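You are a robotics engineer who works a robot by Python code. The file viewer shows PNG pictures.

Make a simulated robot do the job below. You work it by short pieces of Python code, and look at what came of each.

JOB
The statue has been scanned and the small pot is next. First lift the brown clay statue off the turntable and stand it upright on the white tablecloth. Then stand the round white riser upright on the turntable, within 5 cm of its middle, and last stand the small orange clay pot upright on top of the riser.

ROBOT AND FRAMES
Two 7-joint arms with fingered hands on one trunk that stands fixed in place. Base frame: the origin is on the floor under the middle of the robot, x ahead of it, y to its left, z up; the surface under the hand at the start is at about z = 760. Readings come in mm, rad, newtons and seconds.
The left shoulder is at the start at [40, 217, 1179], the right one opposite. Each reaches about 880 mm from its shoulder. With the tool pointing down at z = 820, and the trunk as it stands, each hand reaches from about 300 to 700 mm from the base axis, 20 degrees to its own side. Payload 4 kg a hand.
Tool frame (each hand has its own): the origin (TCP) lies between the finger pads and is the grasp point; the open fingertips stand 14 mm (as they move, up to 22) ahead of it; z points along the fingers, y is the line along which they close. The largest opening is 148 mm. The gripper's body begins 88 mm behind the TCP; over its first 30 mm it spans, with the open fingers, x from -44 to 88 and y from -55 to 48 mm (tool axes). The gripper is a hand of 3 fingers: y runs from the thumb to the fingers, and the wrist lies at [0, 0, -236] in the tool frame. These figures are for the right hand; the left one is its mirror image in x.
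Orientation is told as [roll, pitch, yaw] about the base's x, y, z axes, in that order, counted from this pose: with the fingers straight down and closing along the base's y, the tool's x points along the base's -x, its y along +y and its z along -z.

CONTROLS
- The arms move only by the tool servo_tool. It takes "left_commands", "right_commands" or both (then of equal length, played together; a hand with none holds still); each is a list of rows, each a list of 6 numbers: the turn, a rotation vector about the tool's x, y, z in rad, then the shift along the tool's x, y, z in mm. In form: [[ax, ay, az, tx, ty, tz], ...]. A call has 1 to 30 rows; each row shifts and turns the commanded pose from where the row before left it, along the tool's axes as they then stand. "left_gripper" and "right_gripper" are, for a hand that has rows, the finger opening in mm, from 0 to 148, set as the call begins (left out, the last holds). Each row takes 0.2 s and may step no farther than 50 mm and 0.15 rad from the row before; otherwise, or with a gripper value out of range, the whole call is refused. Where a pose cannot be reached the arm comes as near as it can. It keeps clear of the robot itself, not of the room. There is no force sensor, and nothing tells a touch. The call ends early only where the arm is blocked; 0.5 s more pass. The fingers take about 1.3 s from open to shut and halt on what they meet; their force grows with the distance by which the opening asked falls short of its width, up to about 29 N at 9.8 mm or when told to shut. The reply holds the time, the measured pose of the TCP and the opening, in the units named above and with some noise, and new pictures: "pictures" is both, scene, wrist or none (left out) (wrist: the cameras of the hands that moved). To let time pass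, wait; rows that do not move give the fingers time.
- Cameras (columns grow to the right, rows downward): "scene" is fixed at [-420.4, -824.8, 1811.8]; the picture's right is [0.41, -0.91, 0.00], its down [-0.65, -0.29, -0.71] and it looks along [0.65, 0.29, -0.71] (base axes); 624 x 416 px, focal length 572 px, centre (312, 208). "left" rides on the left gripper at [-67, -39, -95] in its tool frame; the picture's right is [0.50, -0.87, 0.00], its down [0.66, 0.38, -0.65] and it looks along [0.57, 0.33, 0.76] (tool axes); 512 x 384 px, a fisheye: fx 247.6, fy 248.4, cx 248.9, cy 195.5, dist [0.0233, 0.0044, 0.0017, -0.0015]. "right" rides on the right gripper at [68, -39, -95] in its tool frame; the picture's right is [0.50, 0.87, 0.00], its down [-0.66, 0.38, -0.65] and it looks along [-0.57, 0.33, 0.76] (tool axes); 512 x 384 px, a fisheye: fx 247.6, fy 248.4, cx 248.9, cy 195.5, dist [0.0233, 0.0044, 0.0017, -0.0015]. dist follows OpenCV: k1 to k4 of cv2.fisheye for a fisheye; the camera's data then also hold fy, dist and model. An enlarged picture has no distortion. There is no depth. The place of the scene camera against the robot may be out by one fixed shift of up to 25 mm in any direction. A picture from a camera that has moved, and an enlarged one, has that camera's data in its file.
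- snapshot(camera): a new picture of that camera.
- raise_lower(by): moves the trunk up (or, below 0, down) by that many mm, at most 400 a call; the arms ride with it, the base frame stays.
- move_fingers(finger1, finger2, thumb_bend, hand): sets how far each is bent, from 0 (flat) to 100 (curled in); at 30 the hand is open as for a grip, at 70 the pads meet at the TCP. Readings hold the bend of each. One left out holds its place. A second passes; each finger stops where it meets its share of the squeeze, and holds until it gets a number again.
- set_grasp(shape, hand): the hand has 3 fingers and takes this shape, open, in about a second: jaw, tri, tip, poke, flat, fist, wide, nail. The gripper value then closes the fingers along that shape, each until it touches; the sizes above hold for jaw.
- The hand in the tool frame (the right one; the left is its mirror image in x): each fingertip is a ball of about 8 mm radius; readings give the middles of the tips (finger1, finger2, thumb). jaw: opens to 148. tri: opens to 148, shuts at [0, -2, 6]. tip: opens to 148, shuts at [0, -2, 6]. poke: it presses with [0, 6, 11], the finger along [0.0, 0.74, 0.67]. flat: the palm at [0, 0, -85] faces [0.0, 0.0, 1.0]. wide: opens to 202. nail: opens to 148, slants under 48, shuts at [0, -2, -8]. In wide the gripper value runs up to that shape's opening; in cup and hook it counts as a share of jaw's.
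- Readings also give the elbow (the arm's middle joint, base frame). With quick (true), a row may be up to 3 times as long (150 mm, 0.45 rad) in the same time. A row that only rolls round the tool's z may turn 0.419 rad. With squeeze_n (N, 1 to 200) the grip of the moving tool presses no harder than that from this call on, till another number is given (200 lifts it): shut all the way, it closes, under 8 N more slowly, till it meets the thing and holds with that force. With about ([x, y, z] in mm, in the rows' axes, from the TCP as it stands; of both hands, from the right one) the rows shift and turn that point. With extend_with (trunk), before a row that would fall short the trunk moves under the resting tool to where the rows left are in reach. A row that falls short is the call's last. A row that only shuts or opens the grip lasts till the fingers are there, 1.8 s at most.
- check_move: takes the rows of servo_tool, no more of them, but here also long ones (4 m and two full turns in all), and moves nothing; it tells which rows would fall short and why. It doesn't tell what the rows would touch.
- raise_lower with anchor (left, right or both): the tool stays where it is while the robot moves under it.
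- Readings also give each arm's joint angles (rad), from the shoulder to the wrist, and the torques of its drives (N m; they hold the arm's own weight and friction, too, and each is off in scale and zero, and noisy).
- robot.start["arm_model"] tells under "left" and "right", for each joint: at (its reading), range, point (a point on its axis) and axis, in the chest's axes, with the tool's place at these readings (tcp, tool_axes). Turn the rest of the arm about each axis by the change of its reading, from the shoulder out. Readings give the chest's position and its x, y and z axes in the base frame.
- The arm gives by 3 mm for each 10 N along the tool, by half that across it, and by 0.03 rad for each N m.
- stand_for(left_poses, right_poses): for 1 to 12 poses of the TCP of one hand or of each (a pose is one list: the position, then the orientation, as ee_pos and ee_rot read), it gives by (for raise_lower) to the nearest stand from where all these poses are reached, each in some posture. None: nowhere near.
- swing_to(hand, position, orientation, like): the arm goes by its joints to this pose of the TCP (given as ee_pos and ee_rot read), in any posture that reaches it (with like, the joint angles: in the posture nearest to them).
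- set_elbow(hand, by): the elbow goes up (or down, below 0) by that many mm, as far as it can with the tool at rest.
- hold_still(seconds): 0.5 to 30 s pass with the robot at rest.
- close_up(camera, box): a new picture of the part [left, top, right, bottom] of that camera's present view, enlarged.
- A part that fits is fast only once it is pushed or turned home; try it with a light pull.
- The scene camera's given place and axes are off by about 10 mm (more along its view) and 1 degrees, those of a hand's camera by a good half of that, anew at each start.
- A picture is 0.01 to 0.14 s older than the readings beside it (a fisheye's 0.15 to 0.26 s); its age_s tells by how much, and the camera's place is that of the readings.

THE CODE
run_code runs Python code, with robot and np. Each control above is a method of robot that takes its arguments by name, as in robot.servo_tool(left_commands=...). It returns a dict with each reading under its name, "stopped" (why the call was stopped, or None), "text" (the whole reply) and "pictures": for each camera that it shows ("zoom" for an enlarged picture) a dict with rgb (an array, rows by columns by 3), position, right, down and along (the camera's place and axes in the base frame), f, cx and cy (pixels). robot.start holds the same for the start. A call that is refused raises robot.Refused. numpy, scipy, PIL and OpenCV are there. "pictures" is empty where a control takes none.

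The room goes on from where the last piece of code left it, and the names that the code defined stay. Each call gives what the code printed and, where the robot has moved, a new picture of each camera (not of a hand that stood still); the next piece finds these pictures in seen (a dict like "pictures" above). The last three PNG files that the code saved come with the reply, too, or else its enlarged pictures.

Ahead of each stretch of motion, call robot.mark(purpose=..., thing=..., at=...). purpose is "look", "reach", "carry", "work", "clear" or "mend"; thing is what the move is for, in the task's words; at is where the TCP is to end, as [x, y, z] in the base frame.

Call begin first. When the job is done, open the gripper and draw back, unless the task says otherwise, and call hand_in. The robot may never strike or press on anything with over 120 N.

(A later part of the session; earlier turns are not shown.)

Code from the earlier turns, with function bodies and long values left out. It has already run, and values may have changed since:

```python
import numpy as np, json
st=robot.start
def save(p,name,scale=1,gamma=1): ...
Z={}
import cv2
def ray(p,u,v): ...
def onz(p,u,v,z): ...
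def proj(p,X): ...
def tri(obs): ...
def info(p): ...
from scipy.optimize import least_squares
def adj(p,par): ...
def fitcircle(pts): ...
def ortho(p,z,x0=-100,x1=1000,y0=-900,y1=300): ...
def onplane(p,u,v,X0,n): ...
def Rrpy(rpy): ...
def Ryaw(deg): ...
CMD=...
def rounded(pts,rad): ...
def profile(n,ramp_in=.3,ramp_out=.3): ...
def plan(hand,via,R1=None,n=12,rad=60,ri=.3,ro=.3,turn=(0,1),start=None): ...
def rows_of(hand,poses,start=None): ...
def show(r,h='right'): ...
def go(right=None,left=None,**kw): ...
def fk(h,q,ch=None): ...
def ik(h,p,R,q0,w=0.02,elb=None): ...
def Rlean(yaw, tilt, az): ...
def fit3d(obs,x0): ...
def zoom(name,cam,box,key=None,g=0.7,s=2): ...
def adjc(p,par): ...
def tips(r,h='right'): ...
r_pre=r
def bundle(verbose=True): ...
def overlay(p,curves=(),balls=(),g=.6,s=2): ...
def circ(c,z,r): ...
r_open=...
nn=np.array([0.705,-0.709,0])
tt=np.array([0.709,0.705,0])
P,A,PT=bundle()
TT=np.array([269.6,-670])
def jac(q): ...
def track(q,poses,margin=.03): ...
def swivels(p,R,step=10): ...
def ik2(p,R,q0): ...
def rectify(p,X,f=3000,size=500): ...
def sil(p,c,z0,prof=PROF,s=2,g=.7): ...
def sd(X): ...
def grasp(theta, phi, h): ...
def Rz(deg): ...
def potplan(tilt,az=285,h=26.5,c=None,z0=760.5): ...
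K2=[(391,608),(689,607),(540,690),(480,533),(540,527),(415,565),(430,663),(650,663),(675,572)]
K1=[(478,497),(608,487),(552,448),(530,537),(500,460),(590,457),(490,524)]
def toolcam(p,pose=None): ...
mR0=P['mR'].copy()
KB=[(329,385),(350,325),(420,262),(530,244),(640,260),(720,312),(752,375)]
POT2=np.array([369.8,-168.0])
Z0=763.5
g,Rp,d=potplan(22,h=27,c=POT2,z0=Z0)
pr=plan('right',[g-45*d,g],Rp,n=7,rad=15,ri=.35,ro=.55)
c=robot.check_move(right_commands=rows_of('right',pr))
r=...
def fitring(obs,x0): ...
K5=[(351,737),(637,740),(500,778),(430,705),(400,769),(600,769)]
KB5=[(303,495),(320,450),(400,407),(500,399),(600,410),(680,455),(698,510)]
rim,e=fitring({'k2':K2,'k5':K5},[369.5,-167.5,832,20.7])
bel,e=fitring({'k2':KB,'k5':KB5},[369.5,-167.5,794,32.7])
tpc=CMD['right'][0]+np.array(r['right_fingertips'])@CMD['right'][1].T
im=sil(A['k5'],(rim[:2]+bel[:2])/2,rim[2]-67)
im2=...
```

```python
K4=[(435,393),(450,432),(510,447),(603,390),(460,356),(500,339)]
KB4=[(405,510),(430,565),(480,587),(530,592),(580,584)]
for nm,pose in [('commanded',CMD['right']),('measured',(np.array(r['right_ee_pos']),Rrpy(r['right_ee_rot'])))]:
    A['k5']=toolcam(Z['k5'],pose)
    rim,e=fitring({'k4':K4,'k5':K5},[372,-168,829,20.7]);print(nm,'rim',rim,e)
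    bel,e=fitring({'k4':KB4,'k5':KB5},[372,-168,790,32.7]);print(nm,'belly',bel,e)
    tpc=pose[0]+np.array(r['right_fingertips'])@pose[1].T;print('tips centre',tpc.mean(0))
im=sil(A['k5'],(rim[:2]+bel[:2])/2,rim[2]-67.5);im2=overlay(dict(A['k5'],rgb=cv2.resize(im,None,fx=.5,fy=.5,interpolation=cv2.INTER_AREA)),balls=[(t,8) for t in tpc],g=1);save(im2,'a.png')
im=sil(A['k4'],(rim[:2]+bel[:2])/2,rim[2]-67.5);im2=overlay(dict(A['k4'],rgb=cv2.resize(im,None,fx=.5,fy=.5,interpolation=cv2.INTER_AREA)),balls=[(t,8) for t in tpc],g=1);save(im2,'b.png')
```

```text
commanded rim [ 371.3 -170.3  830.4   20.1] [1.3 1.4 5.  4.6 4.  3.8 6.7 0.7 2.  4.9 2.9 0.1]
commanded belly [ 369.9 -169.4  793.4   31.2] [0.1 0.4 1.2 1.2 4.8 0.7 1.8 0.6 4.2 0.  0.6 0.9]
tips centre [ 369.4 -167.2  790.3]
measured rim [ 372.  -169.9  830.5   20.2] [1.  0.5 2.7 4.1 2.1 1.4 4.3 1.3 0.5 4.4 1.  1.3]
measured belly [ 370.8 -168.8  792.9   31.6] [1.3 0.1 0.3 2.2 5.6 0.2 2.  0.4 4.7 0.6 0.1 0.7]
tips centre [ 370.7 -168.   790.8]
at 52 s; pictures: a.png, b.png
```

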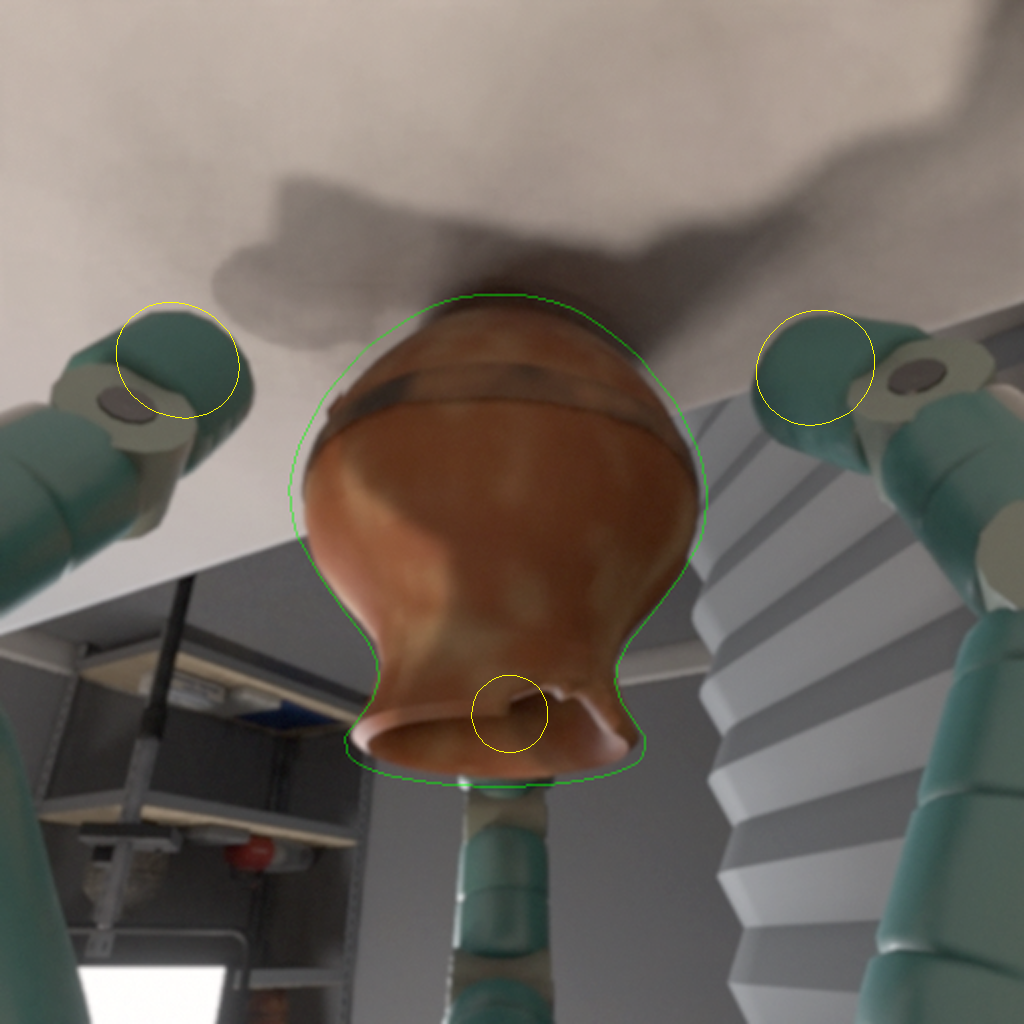

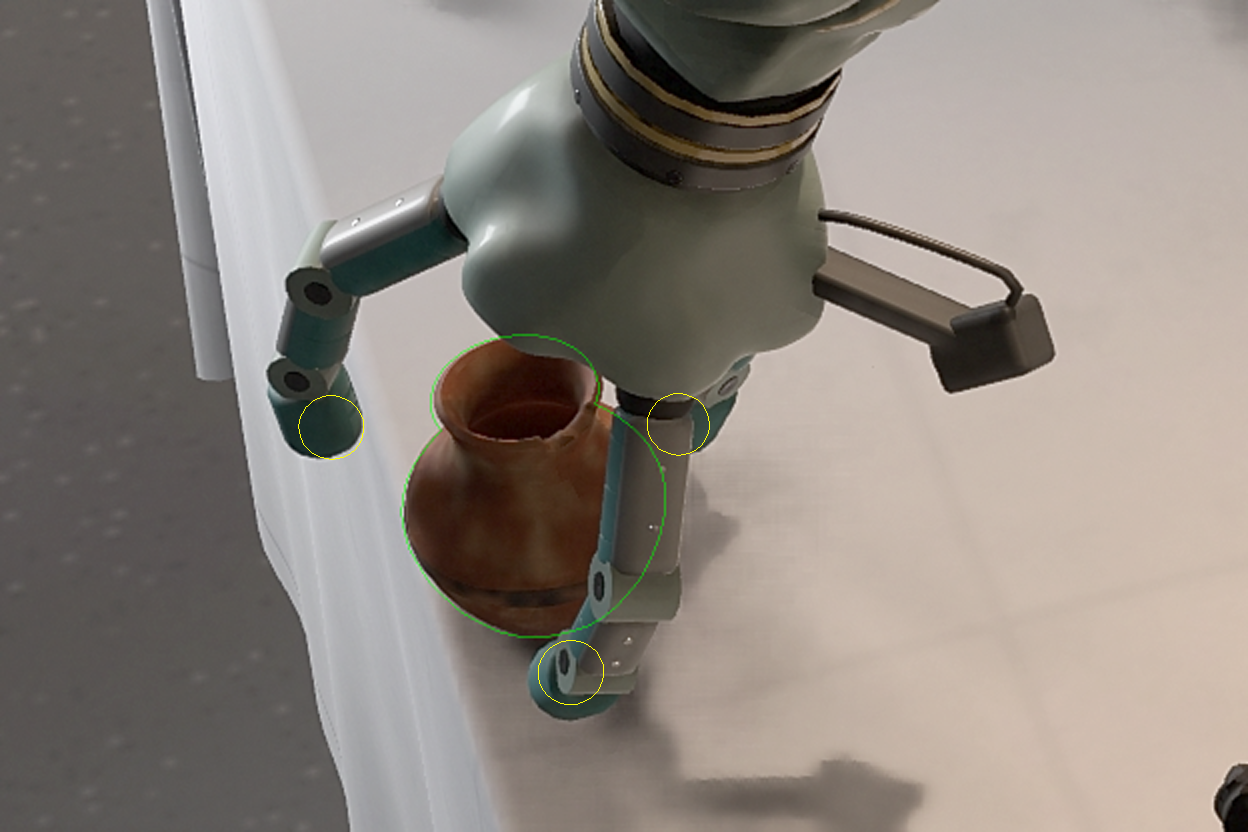

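```python
robot.mark(purpose='reach',thing='small orange clay pot',at=[float(x) for x in g])
r=go(right=[CMD['right']],right_gripper=56)
r_pot=r
zoom('k6','scene',[160,165,260,250],None,0.7)
zoom('k7','right',[110,60,380,310],'R8',0.7)
```

```text
t 53.6 stopped None
   right ee_pos [371.5, -169.5, 796.2]
   right ee_rot [0.201, -0.33, 1.27]
   right opening 59.9
   right bend [54.0, 55.0, 53.0]
   right fingertips [[33.6, 19.4, 4.7], [-31.1, 18.7, 5.3], [-0.2, -37.0, 4.5]]
   right joint angles [1.408, -0.419, 2.456, 1.758, 1.564, 1.264, -1.635]
   right joint torques [10.67, 0.41, -4.74, 1.15, -0.13, 0.19, 0.22]
   right elbow [371.3, -84.3, 1238.7]
   chest [5.7, 1.3, 1313.8] cmd [ 370.  -168.9  796.1]
k6 {'position': [-420.4, -824.8, 1811.8], 'right': [0.4067, -0.9136, 0.0], 'down': [-0.6455, -0.2873, -0.7077], 'along': [0.6465, 0.2878, -0.7065], 'f': 2796.9, 'cx': 811.2, 'cy': 210.4, 'age_s': 0.102} ['stopped', 'text', '4.89 times; it has an f, cx and cy of its own']
k7 {'position': [398.6, -275.1, 855.0], 'right': [-0.9673, -0.2535, 0.0011], 'down': [-0.1149, 0.4427, 0.8892], 'along': [-0.2259, 0.8601, -0.4575], 'f': 381.0, 'cx': 264.9, 'cy': 279.3, 'age_s': 0.186} ['stopped', 'text', '1.54 times; it has an f, cx and cy of its own']
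at 54 s; pictures: scene, right, k6.png, k7.png
```

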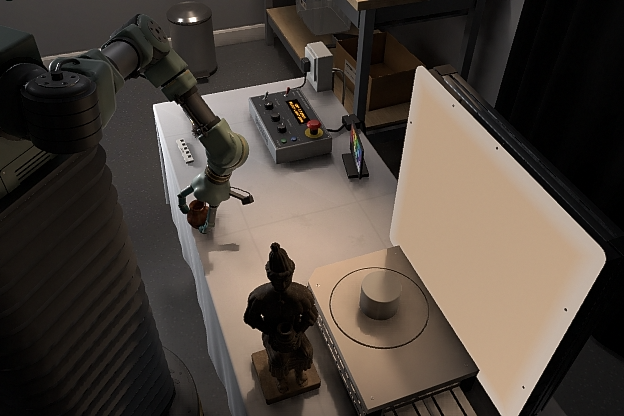

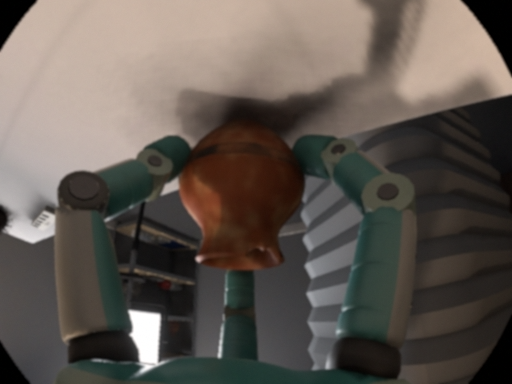

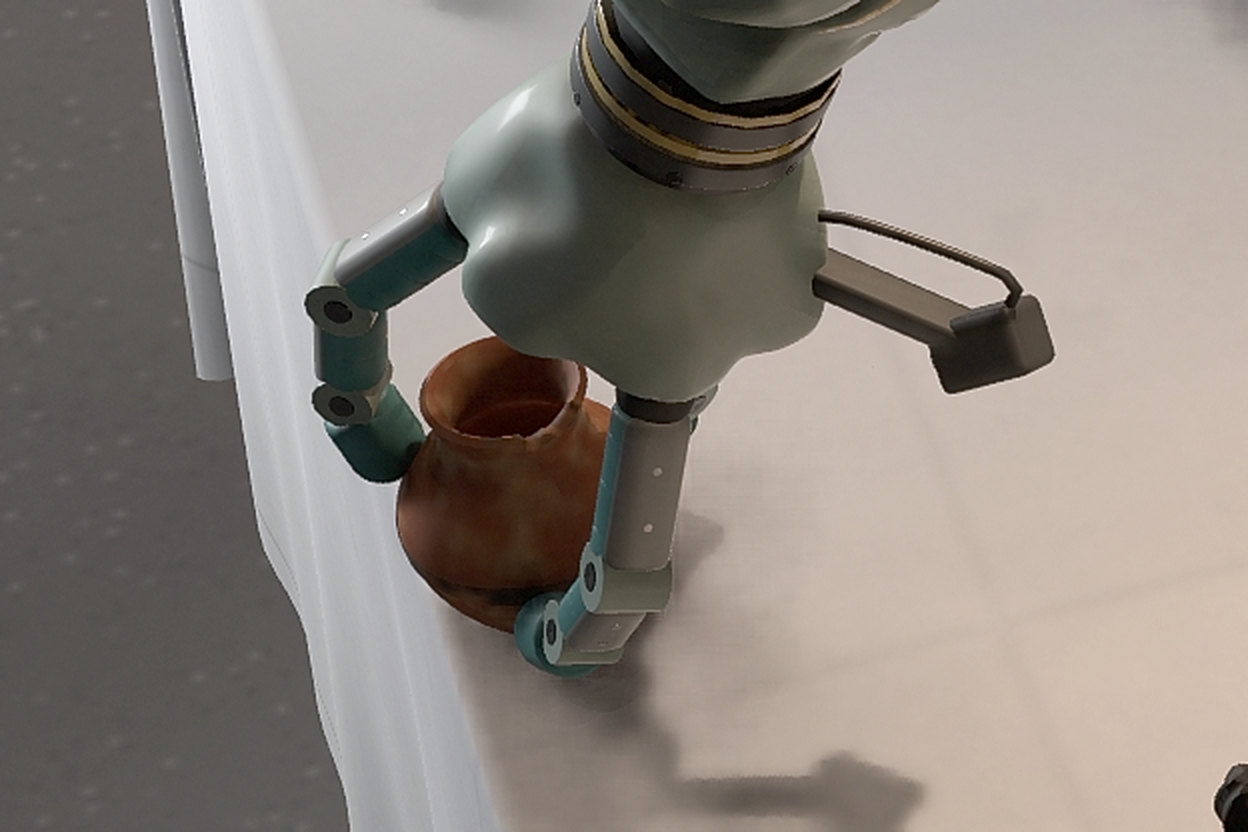

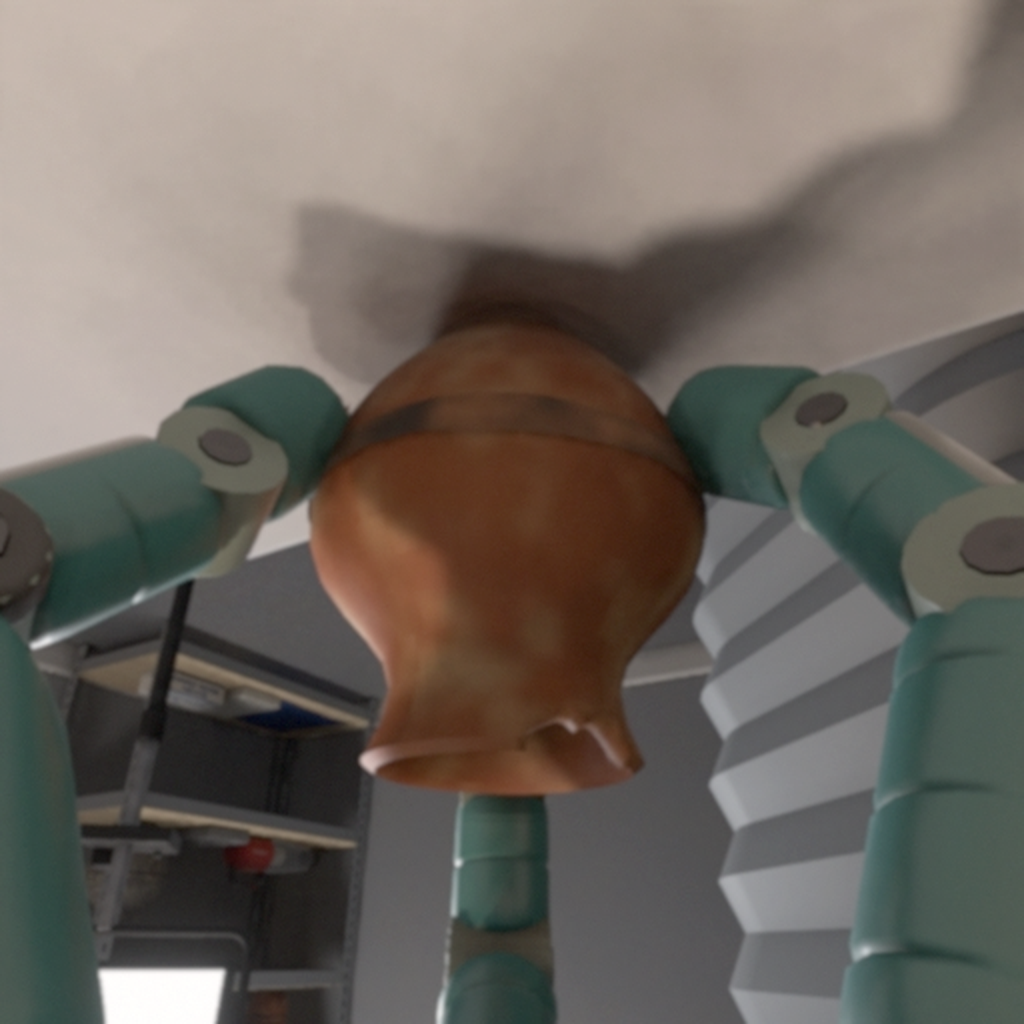

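```python
Rp2=Rlean(75,24.3,285)
robot.mark(purpose='carry',thing='small orange clay pot',at=[*TT,934])
r=go(right=plan('right',[g+[4,-24,42]],Rp2,n=5,ri=.6,ro=.3,turn=(.2,1)))
zoom('k8','scene',[160,150,260,235],None,0.7)
zoom('k9','right',[110,60,380,310],'R8',0.7)
```

```text
t 55.1 stopped None
   right ee_pos [375.2, -193.1, 838.1]
   right ee_rot [0.222, -0.361, 1.265]
   right opening 59.9
   right bend [54.0, 55.0, 54.0]
   right fingertips [[33.6, 19.4, 4.7], [-31.1, 18.7, 5.3], [-0.2, -37.0, 4.5]]
   right joint angles [1.508, -0.346, 2.461, 1.82, 1.428, 1.326, -1.691]
   right joint torques [11.26, 0.87, -5.01, 0.03, -0.15, 0.23, 0.17]
   right elbow [387.1, -110.2, 1272.3]
   chest [6.2, 1.3, 1315.9] cmd [ 374.  -192.9  838.1]
k8 {'position': [-420.4, -824.8, 1811.8], 'right': [0.4067, -0.9136, 0.0], 'down': [-0.6455, -0.2873, -0.7077], 'along': [0.6465, 0.2878, -0.7065], 'f': 2796.9, 'cx': 811.2, 'cy': 283.9, 'age_s': 0.075} ['stopped', 'text', '4.89 times; it has an f, cx and cy of its own']
k9 {'position': [404.4, -301.5, 892.8], 'right': [-0.9661, -0.2585, 0.001], 'down': [-0.1086, 0.4091, 0.9061], 'along': [-0.2346, 0.8751, -0.4232], 'f': 381.0, 'cx': 264.9, 'cy': 279.3, 'age_s': 0.193} ['stopped', 'text', '1.54 times; it has an f, cx and cy of its own']
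at 55 s; pictures: scene, right, k8.png, k9.png
```

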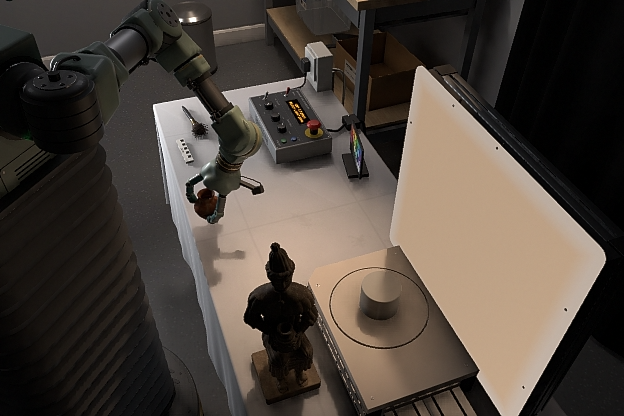

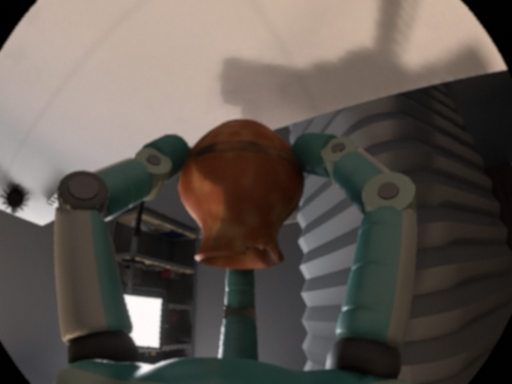

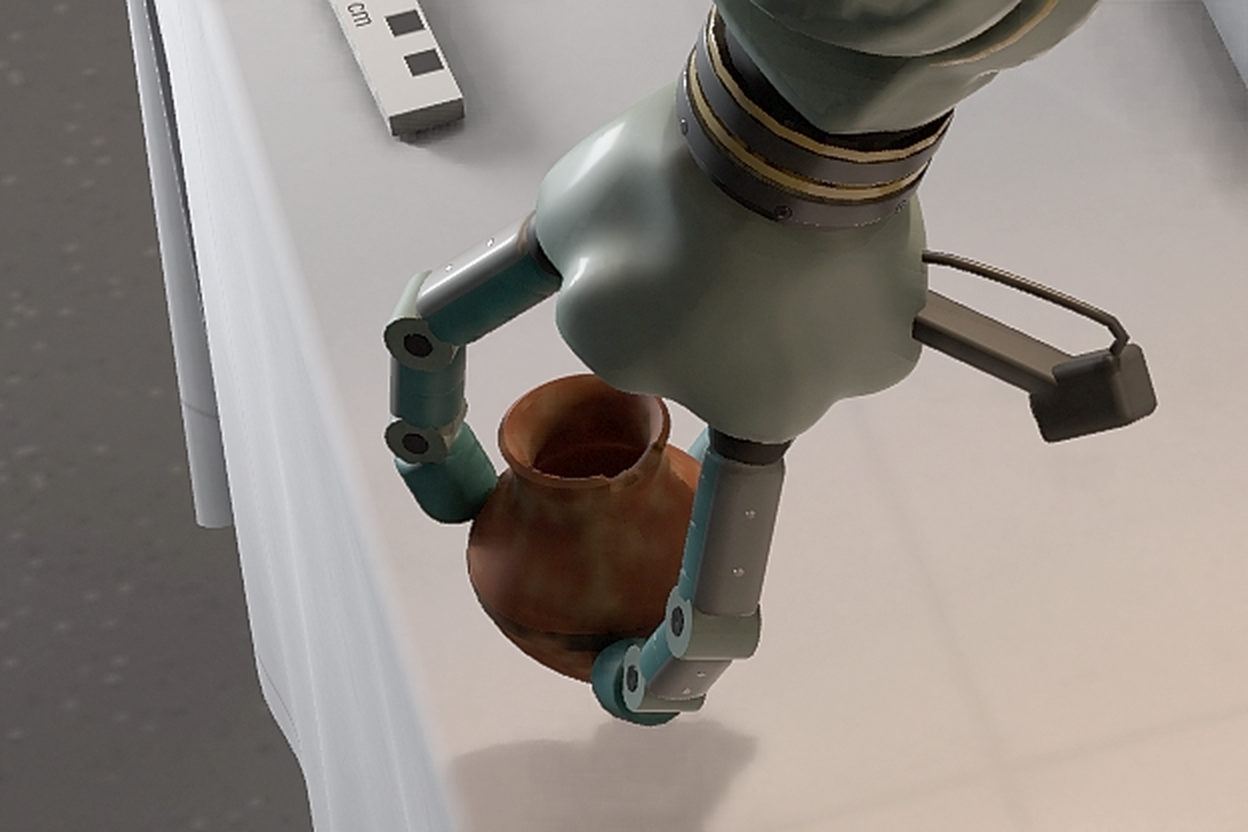

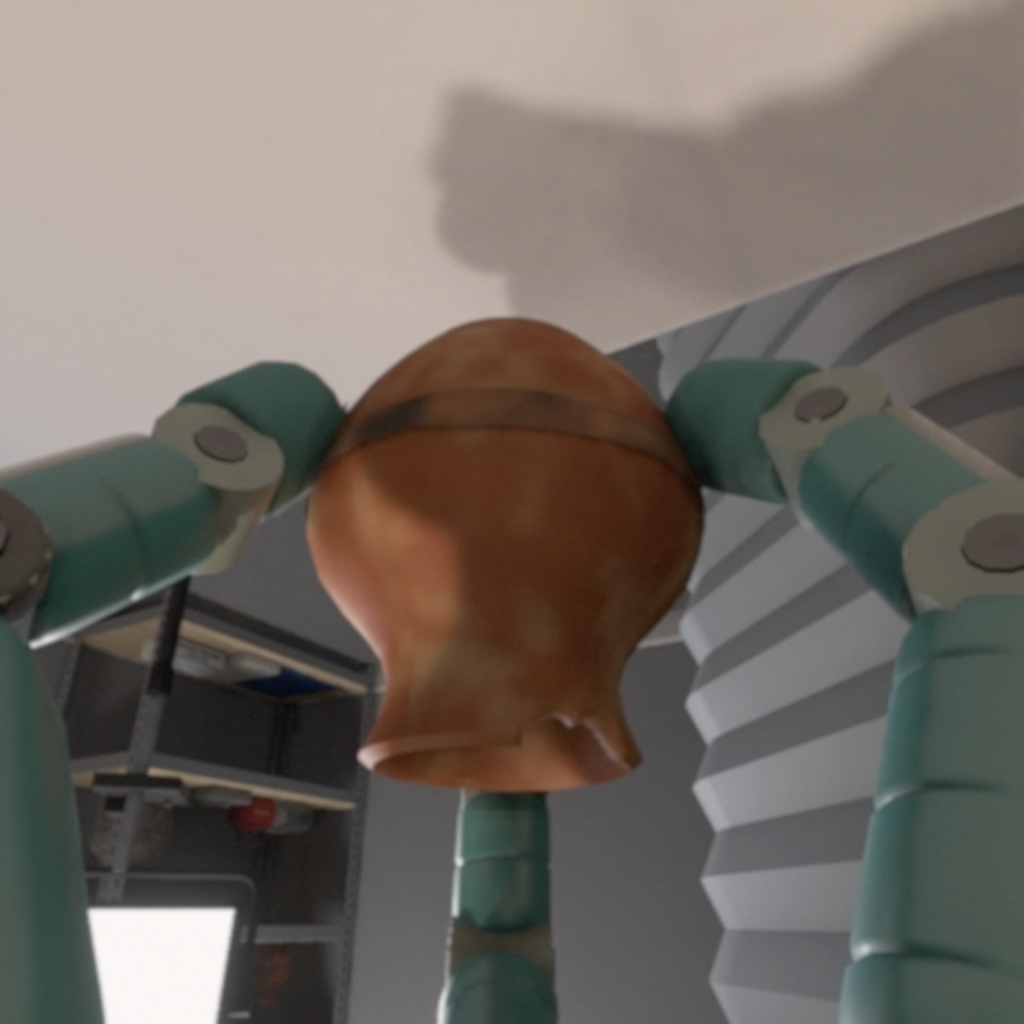

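```python
Rt=Rz(-70)@Rp2;GT=np.array([268,-671.8])
pr=plan('right',[[378,-330,962],[355,-540,968],[*GT,968],[*GT,944]],Rt,n=22,rad=[80,80,22],turn=(.15,.72),ri=.3,ro=.35)
o=track(np.array(r['right_joint angles']),pr,margin=.005)
STA=np.array([104,-536])
for (p,R),(q,el,e) in list(zip(pr,o))[8::2]+[(pr[-1],o[-1])]:
    W=p-236*R[:,2];keys=[p+R@np.array(k) for k in [(68,-39,-95),(62,36,-35),(-62,36,-35),(0,-72,-35)]]
    print(p,'elbow',el,'wrist n,t',round(W@nn),round(W@tt),'to statue',round(np.linalg.norm(W[:2]-STA)),'| hand max n',round(max(k@nn for k in keys)),'to statue',round(min(np.linalg.norm(k[:2]-STA) for k in keys)))
c=robot.check_move(right_commands=rows_of('right',pr));print(c['text'])
```

```text
[ 372.9 -372.   960.1] elbow [ 400.9 -262.1 1358.8] wrist n,t 576 -82 to statue 254 | hand max n 604 to statue 238
[ 366.2 -438.   965.1] elbow [ 390.4 -316.  1353.8] wrist n,t 595 -143 to statue 215 | hand max n 641 to statue 205
[ 356.2 -503.8  966.8] elbow [ 374.8 -362.3 1343.1] wrist n,t 610 -200 to statue 189 | hand max n 672 to statue 180
[ 334.2 -566.4  967.8] elbow [ 352.5 -406.8 1331.6] wrist n,t 621 -258 to statue 173 | hand max n 691 to statue 156
[ 302.3 -619.9  968. ] elbow [ 318.9 -453.6 1322.8] wrist n,t 636 -318 to statue 183 | hand max n 706 to statue 138
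[ 275.7 -660.1  967.1] elbow [ 287.4 -486.4 1313. ] wrist n,t 646 -366 to statue 202 | hand max n 716 to statue 140
[ 268.  -671.8  947.4] elbow [ 274.5 -497.  1294.9] wrist n,t 649 -379 to statue 209 | hand max n 719 to statue 143
[ 268.  -671.8  944. ] elbow [ 273.9 -497.3 1292.3] wrist n,t 649 -379 to statue 209 | hand max n 719 to statue 143
every row is in reach
right fingertips at the last pose, as now bent (base frame): [[237.0, -654.0, 932.0], [297.0, -652.0, 954.0], [275.0, -707.0, 932.0]]
at 55 s; pictures: scene
```

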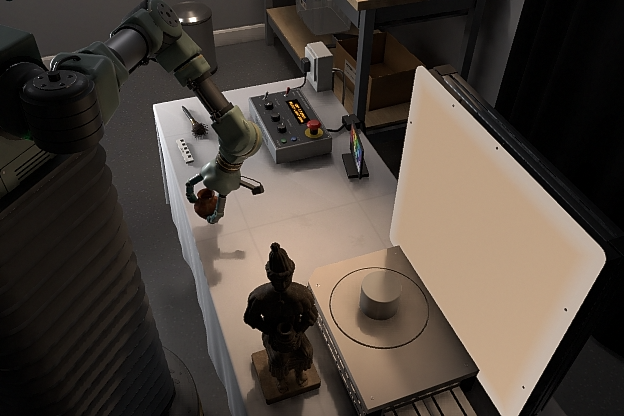

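```python
robot.mark(purpose='carry',thing='small orange clay pot',at=[*GT,931.5])
r=go(right=pr)
zoom('m1','scene',[335,240,435,330],None,0.7)
zoom('m2','right',[110,20,380,310],'R9',0.7)
```

```text
t 60.6 stopped None
   right ee_pos [268.6, -671.6, 943.3]
   right ee_rot [0.216, -0.366, 0.051]
   right opening 59.8
   right bend [54.0, 55.0, 53.0]
   right fingertips [[33.2, 17.7, 4.5], [-31.1, 18.7, 5.3], [-0.2, -37.0, 4.5]]
   right joint angles [1.501, 0.78, 2.098, 1.299, 1.117, 1.787, -1.203]
   right joint torques [6.62, 1.25, -7.41, -1.06, 0.15, 0.18, 0.11]
   right elbow [281.1, -492.8, 1286.0]
   chest [5.2, -2.1, 1316.5] cmd [ 268.  -671.8  944. ]
m1 {'position': [-420.4, -824.8, 1811.8], 'right': [0.4067, -0.9136, 0.0], 'down': [-0.6455, -0.2873, -0.7077], 'along': [0.6465, 0.2878, -0.7065], 'f': 2641.5, 'cx': -25.4, 'cy': -147.9, 'age_s': 0.092} ['stopped', 'text', '4.62 times; it has an f, cx and cy of its own']
m2 {'position': [179.2, -736.5, 999.2], 'right': [-0.577, 0.8168, -0.0043], 'down': [0.3442, 0.248, 0.9056], 'along': [0.7407, 0.5209, -0.4243], 'f': 339.8, 'cx': 264.8, 'cy': 323.9, 'age_s': 0.177} ['stopped', 'text', '1.37 times; it has an f, cx and cy of its own']
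at 61 s; pictures: scene, right, m1.png, m2.png
```

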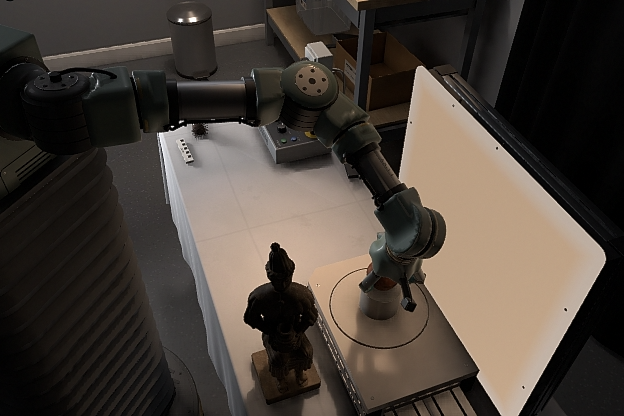

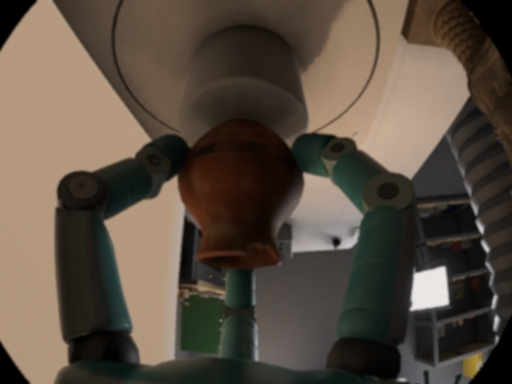

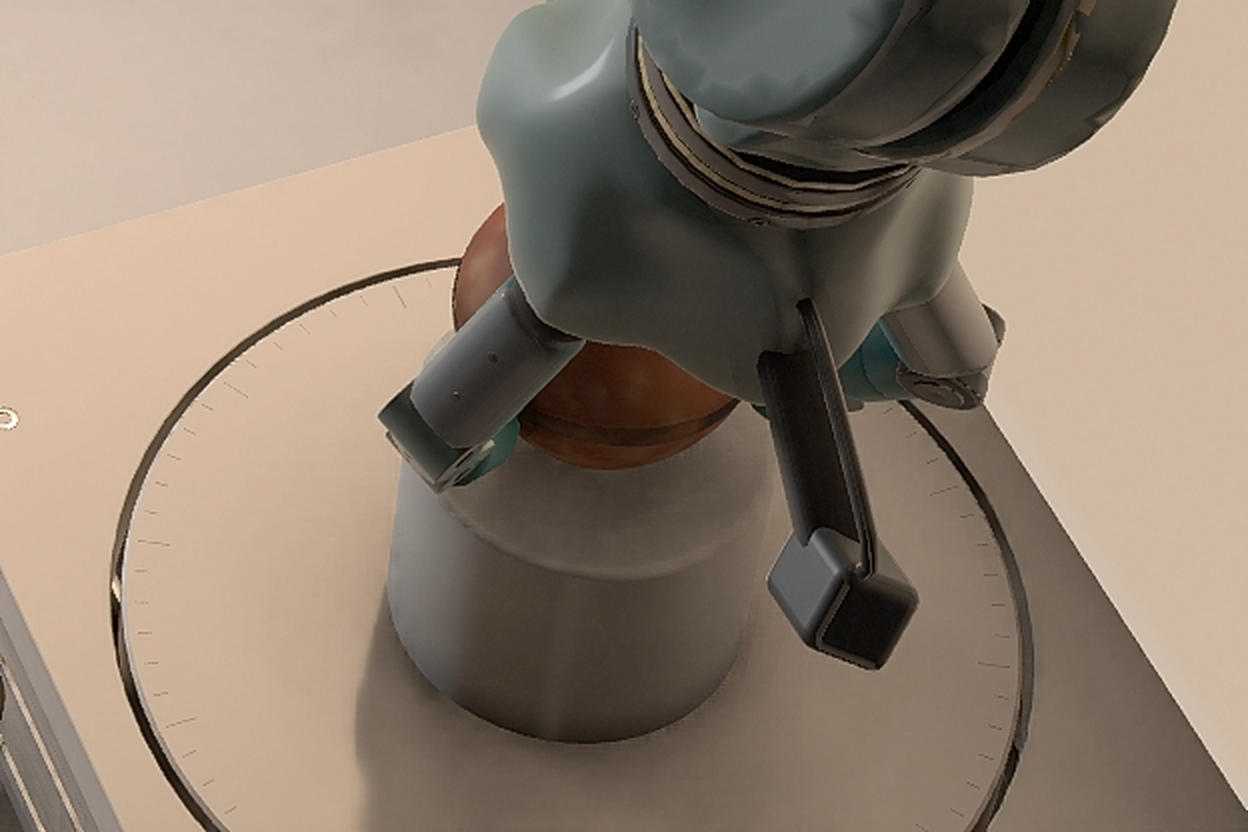

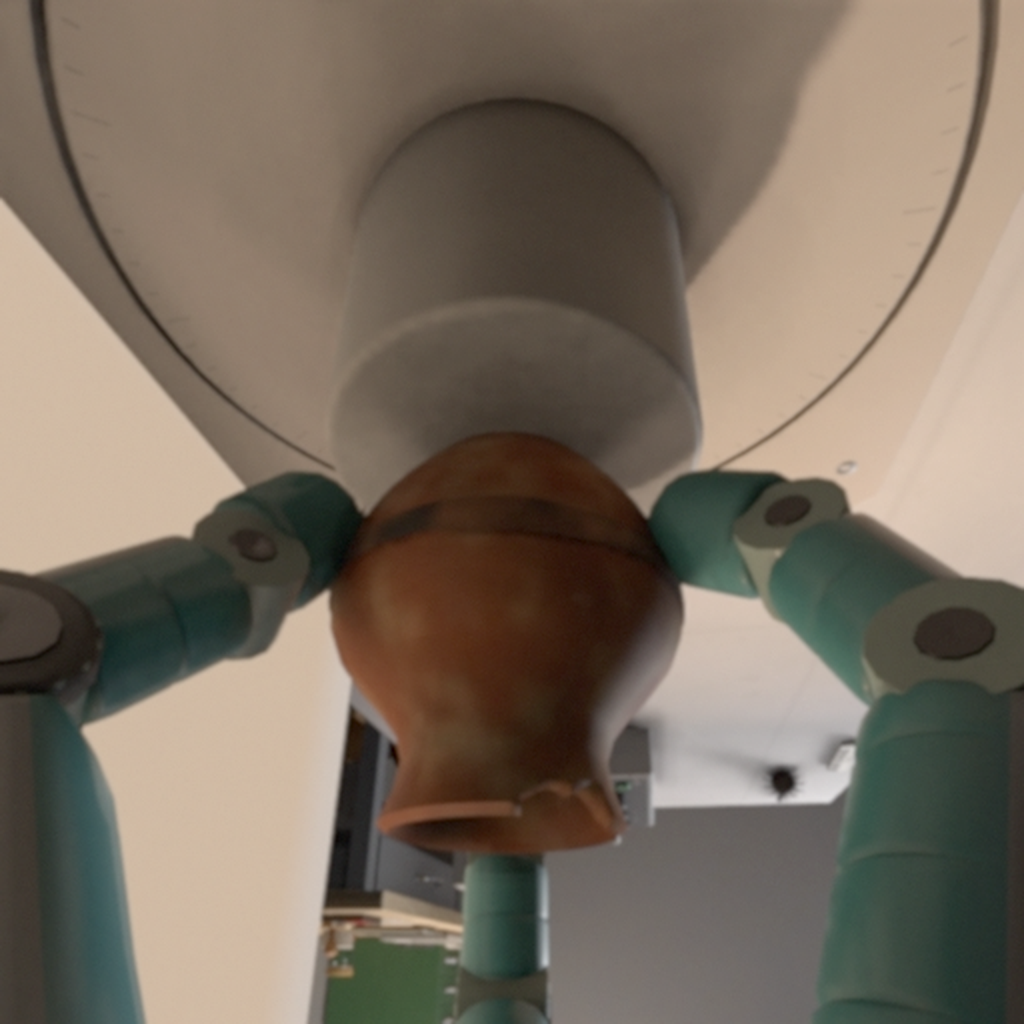

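```python
A['m2']=toolcam(Z['m2'],CMD['right']);A['m1']=adj(Z['m1'],P['S'])
top=[(331,430),(370,345),(440,309),(515,298),(600,314),(670,365),(702,435),(680,478)]
foot=[(375,180),(440,117),(520,99),(600,122),(655,175)]
for z in (897,900,903): print('riser top',z,fitcircle([onz(A['m2'],u/2,v/2,z) for u,v in top])[:2],'foot',fitcircle([onz(A['m2'],u/2,v/2,z-59.5) for u,v in foot])[:2])
R2=[(379,826),(625,828),(500,853),(460,804),(420,846),(585,846)]
B2=[(331,605),(345,567),(420,538),(500,532),(600,543),(665,570),(682,615)]
def ringfix(c,L,rad,x0):
    s=least_squares(lambda x:fitres(c,L,np.r_[x,rad]),x0,diff_step=1e-4);return s.x,np.round(s.fun,1)
def fitres(c,L,x):
    pts=np.array([proj(A[c],[x[0]+x[3]*np.cos(a),x[1]+x[3]*np.sin(a),x[2]]) for a in np.linspace(0,2*np.pi,181)])*2;out=[]
    for u,v in L:
        a,b=pts[:-1],pts[1:];t=np.clip(((np.array([u,v])-a)*(b-a)).sum(1)/((b-a)**2).sum(1),0,1);out.append(np.linalg.norm(a+t[:,None]*(b-a)-[u,v],axis=1).min())
    return out
print('rim',*ringfix('m2',R2,20.3,[270,-670,980]),'belly',*ringfix('m2',B2,31.7,[270,-670,943]))
A['k5']=toolcam(Z['k5'],(g,Rp))
print('when it stood on the cloth: rim',ringfix('k5',K5,20.3,[370,-168,830])[0],'belly',ringfix('k5',KB5,31.7,[370,-168,793])[0])
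print('scene: riser',fitcircle([onz(A['m1'],u/2,v/2,900) for u,v in [(440,505),(520,560),(620,580),(700,566),(750,525),(425,360)]])[:2])
```

```text
riser top 897 (array([ 274.2, -665.4]), np.float64(39.23996069500549)) foot (array([ 274.8, -664.6]), np.float64(40.35782902132402))
riser top 900 (array([ 271.4, -667.3]), np.float64(38.08821332296736)) foot (array([ 273. , -665.9]), np.float64(39.609120666837256))
riser top 903 (array([ 268.5, -669.3]), np.float64(36.93646595094143)) foot (array([ 271.1, -667.1]), np.float64(38.860412312345126))
rim [ 273.1 -668.   978.7] [0.7 0.4 1.9 2.6 0.9 0.4] belly [ 269.6 -669.9  942.9] [2.3 4.9 0.7 4.1 1.4 4.1 1.6]
when it stood on the cloth: rim [ 369.9 -167.   829.2] belly [ 369.5 -167.7  792.4]
scene: riser (array([ 270.7, -669.9]), np.float64(39.91659431179316))
at 61 s; pictures: none, as the robot has not moved
```

```python
robot.mark(purpose='carry',thing='small orange clay pot',at=[*GT,931.5])
r=go(right=[(np.array([*GT,z]),Rt) for z in (941,937,934,931.5)])
zoom('m3','scene',[335,240,435,330],None,0.7)
zoom('m4','right',[110,20,380,310],'R9',0.6)
```

```text
t 61.6 stopped None
   right ee_pos [269.1, -672.3, 935.2]
   right ee_rot [0.219, -0.366, 0.048]
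   right opening 59.8
   right bend [54.0, 55.0, 53.0]
   right fingertips [[33.0, 19.0, 5.1], [-31.1, 18.7, 5.3], [-0.2, -37.0, 4.5]]
   right joint angles [1.47, 0.791, 2.122, 1.272, 1.133, 1.78, -1.192]
   right joint torques [4.51, 2.46, -4.38, -0.88, -0.16, -0.46, 0.25]
   right elbow [272.3, -491.6, 1277.8]
   chest [5.3, -0.4, 1316.5] cmd [ 268.  -671.8  931.5]
m3 {'position': [-420.4, -824.8, 1811.8], 'right': [0.4067, -0.9136, 0.0], 'down': [-0.6455, -0.2873, -0.7077], 'along': [0.6465, 0.2878, -0.7065], 'f': 2641.5, 'cx': -25.4, 'cy': -147.9, 'age_s': 0.087} ['stopped', 'text', '4.62 times; it has an f, cx and cy of its own']
m4 {'position': [178.3, -736.2, 990.5], 'right': [-0.5748, 0.8183, -0.0051], 'down': [0.3413, 0.2454, 0.9074], 'along': [0.7438, 0.5198, -0.4203], 'f': 339.8, 'cx': 264.8, 'cy': 323.9, 'age_s': 0.171} ['stopped', 'text', '1.37 times; it has an f, cx and cy of its own']
at 62 s; pictures: scene, right, m3.png, m4.png
```

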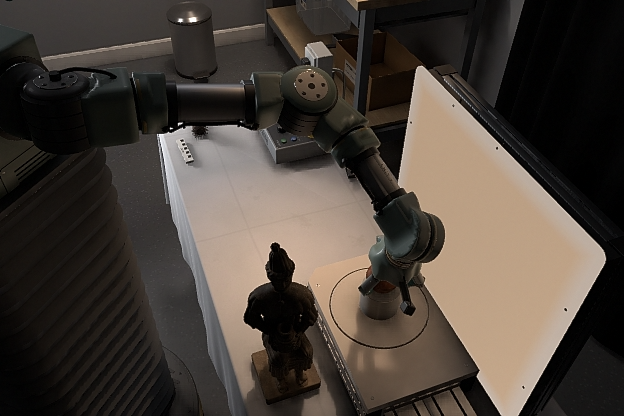

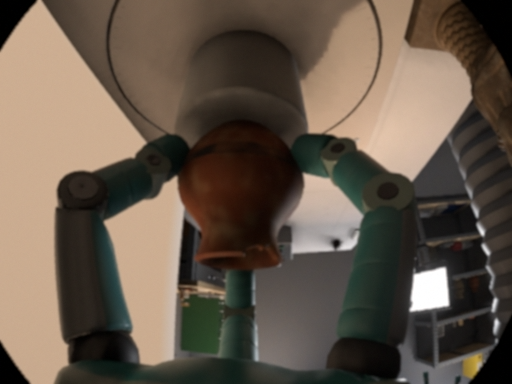

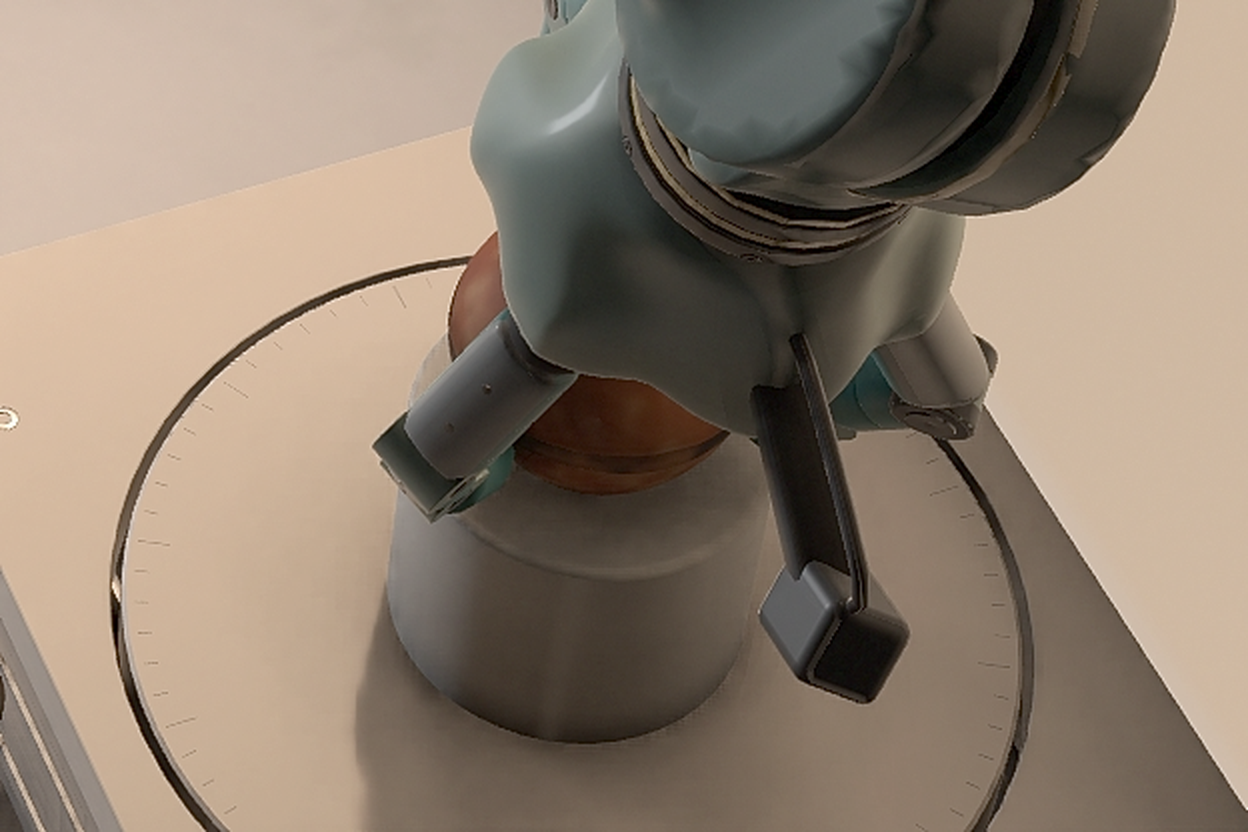

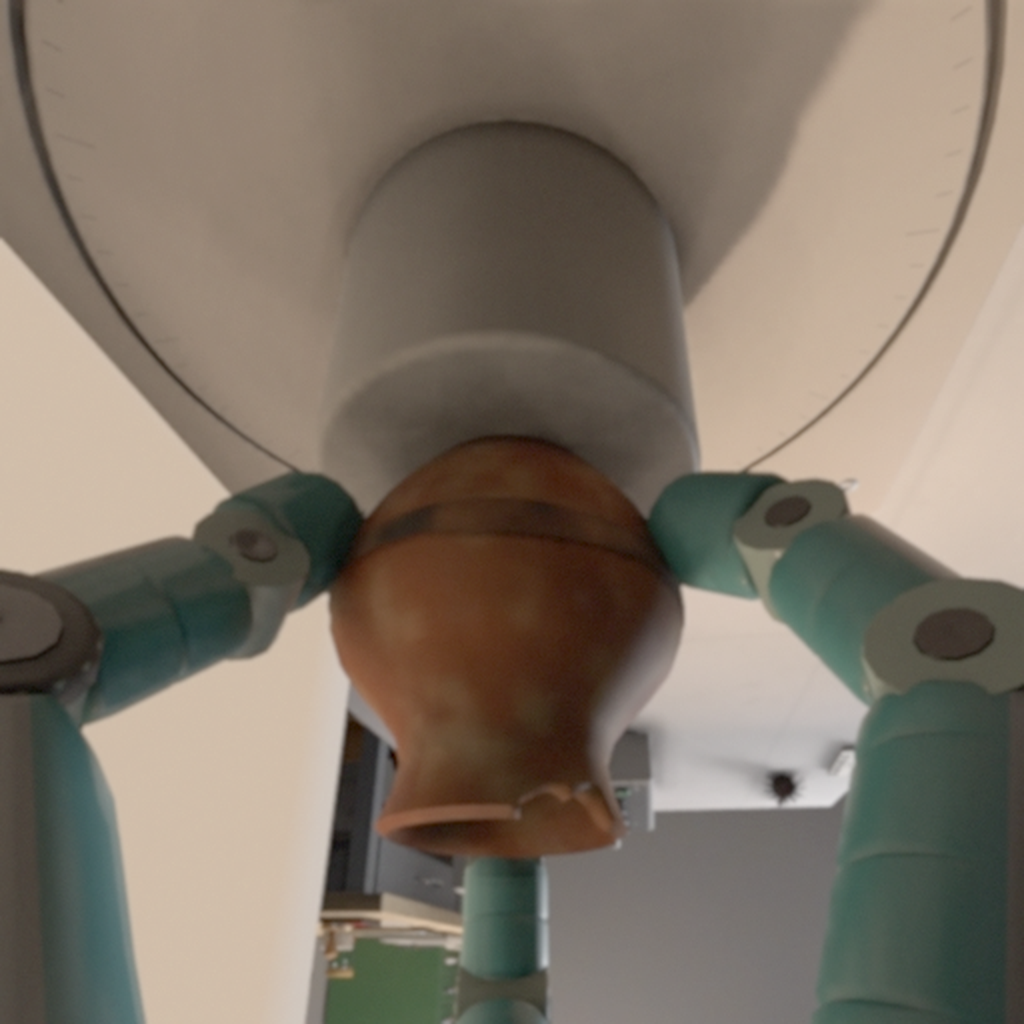

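```python
robot.mark(purpose='clear',thing='small orange clay pot',at=[*GT,934])
r=go(right=[(np.array([*GT,934.]),Rt)]*2,right_gripper=92)
zoom('m5','scene',[335,240,435,330],None,0.7)
zoom('m6','right',[110,20,380,310],'R9',0.6)
```

```text
t 62.5 stopped None
   right ee_pos [268.5, -671.3, 932.5]
   right ee_rot [0.22, -0.364, 0.05]
   right opening 78.0
   right bend [49.0, 49.0, 48.0]
   right fingertips [[41.0, 23.2, 6.1], [-40.4, 22.3, 6.1], [0.0, -46.7, 4.3]]
   right joint angles [1.468, 0.791, 2.126, 1.274, 1.134, 1.778, -1.192]
   right joint torques [5.74, 1.76, -6.84, -1.02, 0.12, 0.06, 0.15]
   right elbow [273.8, -495.0, 1276.1]
   chest [5.9, -2.4, 1316.0] cmd [ 268.  -671.8  934. ]
m5 {'position': [-420.4, -824.8, 1811.8], 'right': [0.4067, -0.9136, 0.0], 'down': [-0.6455, -0.2873, -0.7077], 'along': [0.6465, 0.2878, -0.7065], 'f': 2641.5, 'cx': -25.4, 'cy': -147.9, 'age_s': 0.091} ['stopped', 'text', '4.62 times; it has an f, cx and cy of its own']
m6 {'position': [178.7, -736.7, 987.9], 'right': [-0.5758, 0.8175, -0.003], 'down': [0.3421, 0.2444, 0.9073], 'along': [0.7426, 0.5214, -0.4204], 'f': 339.8, 'cx': 264.8, 'cy': 323.9, 'age_s': 0.175} ['stopped', 'text', '1.37 times; it has an f, cx and cy of its own']
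at 63 s; pictures: scene, right, m5.png, m6.png
```

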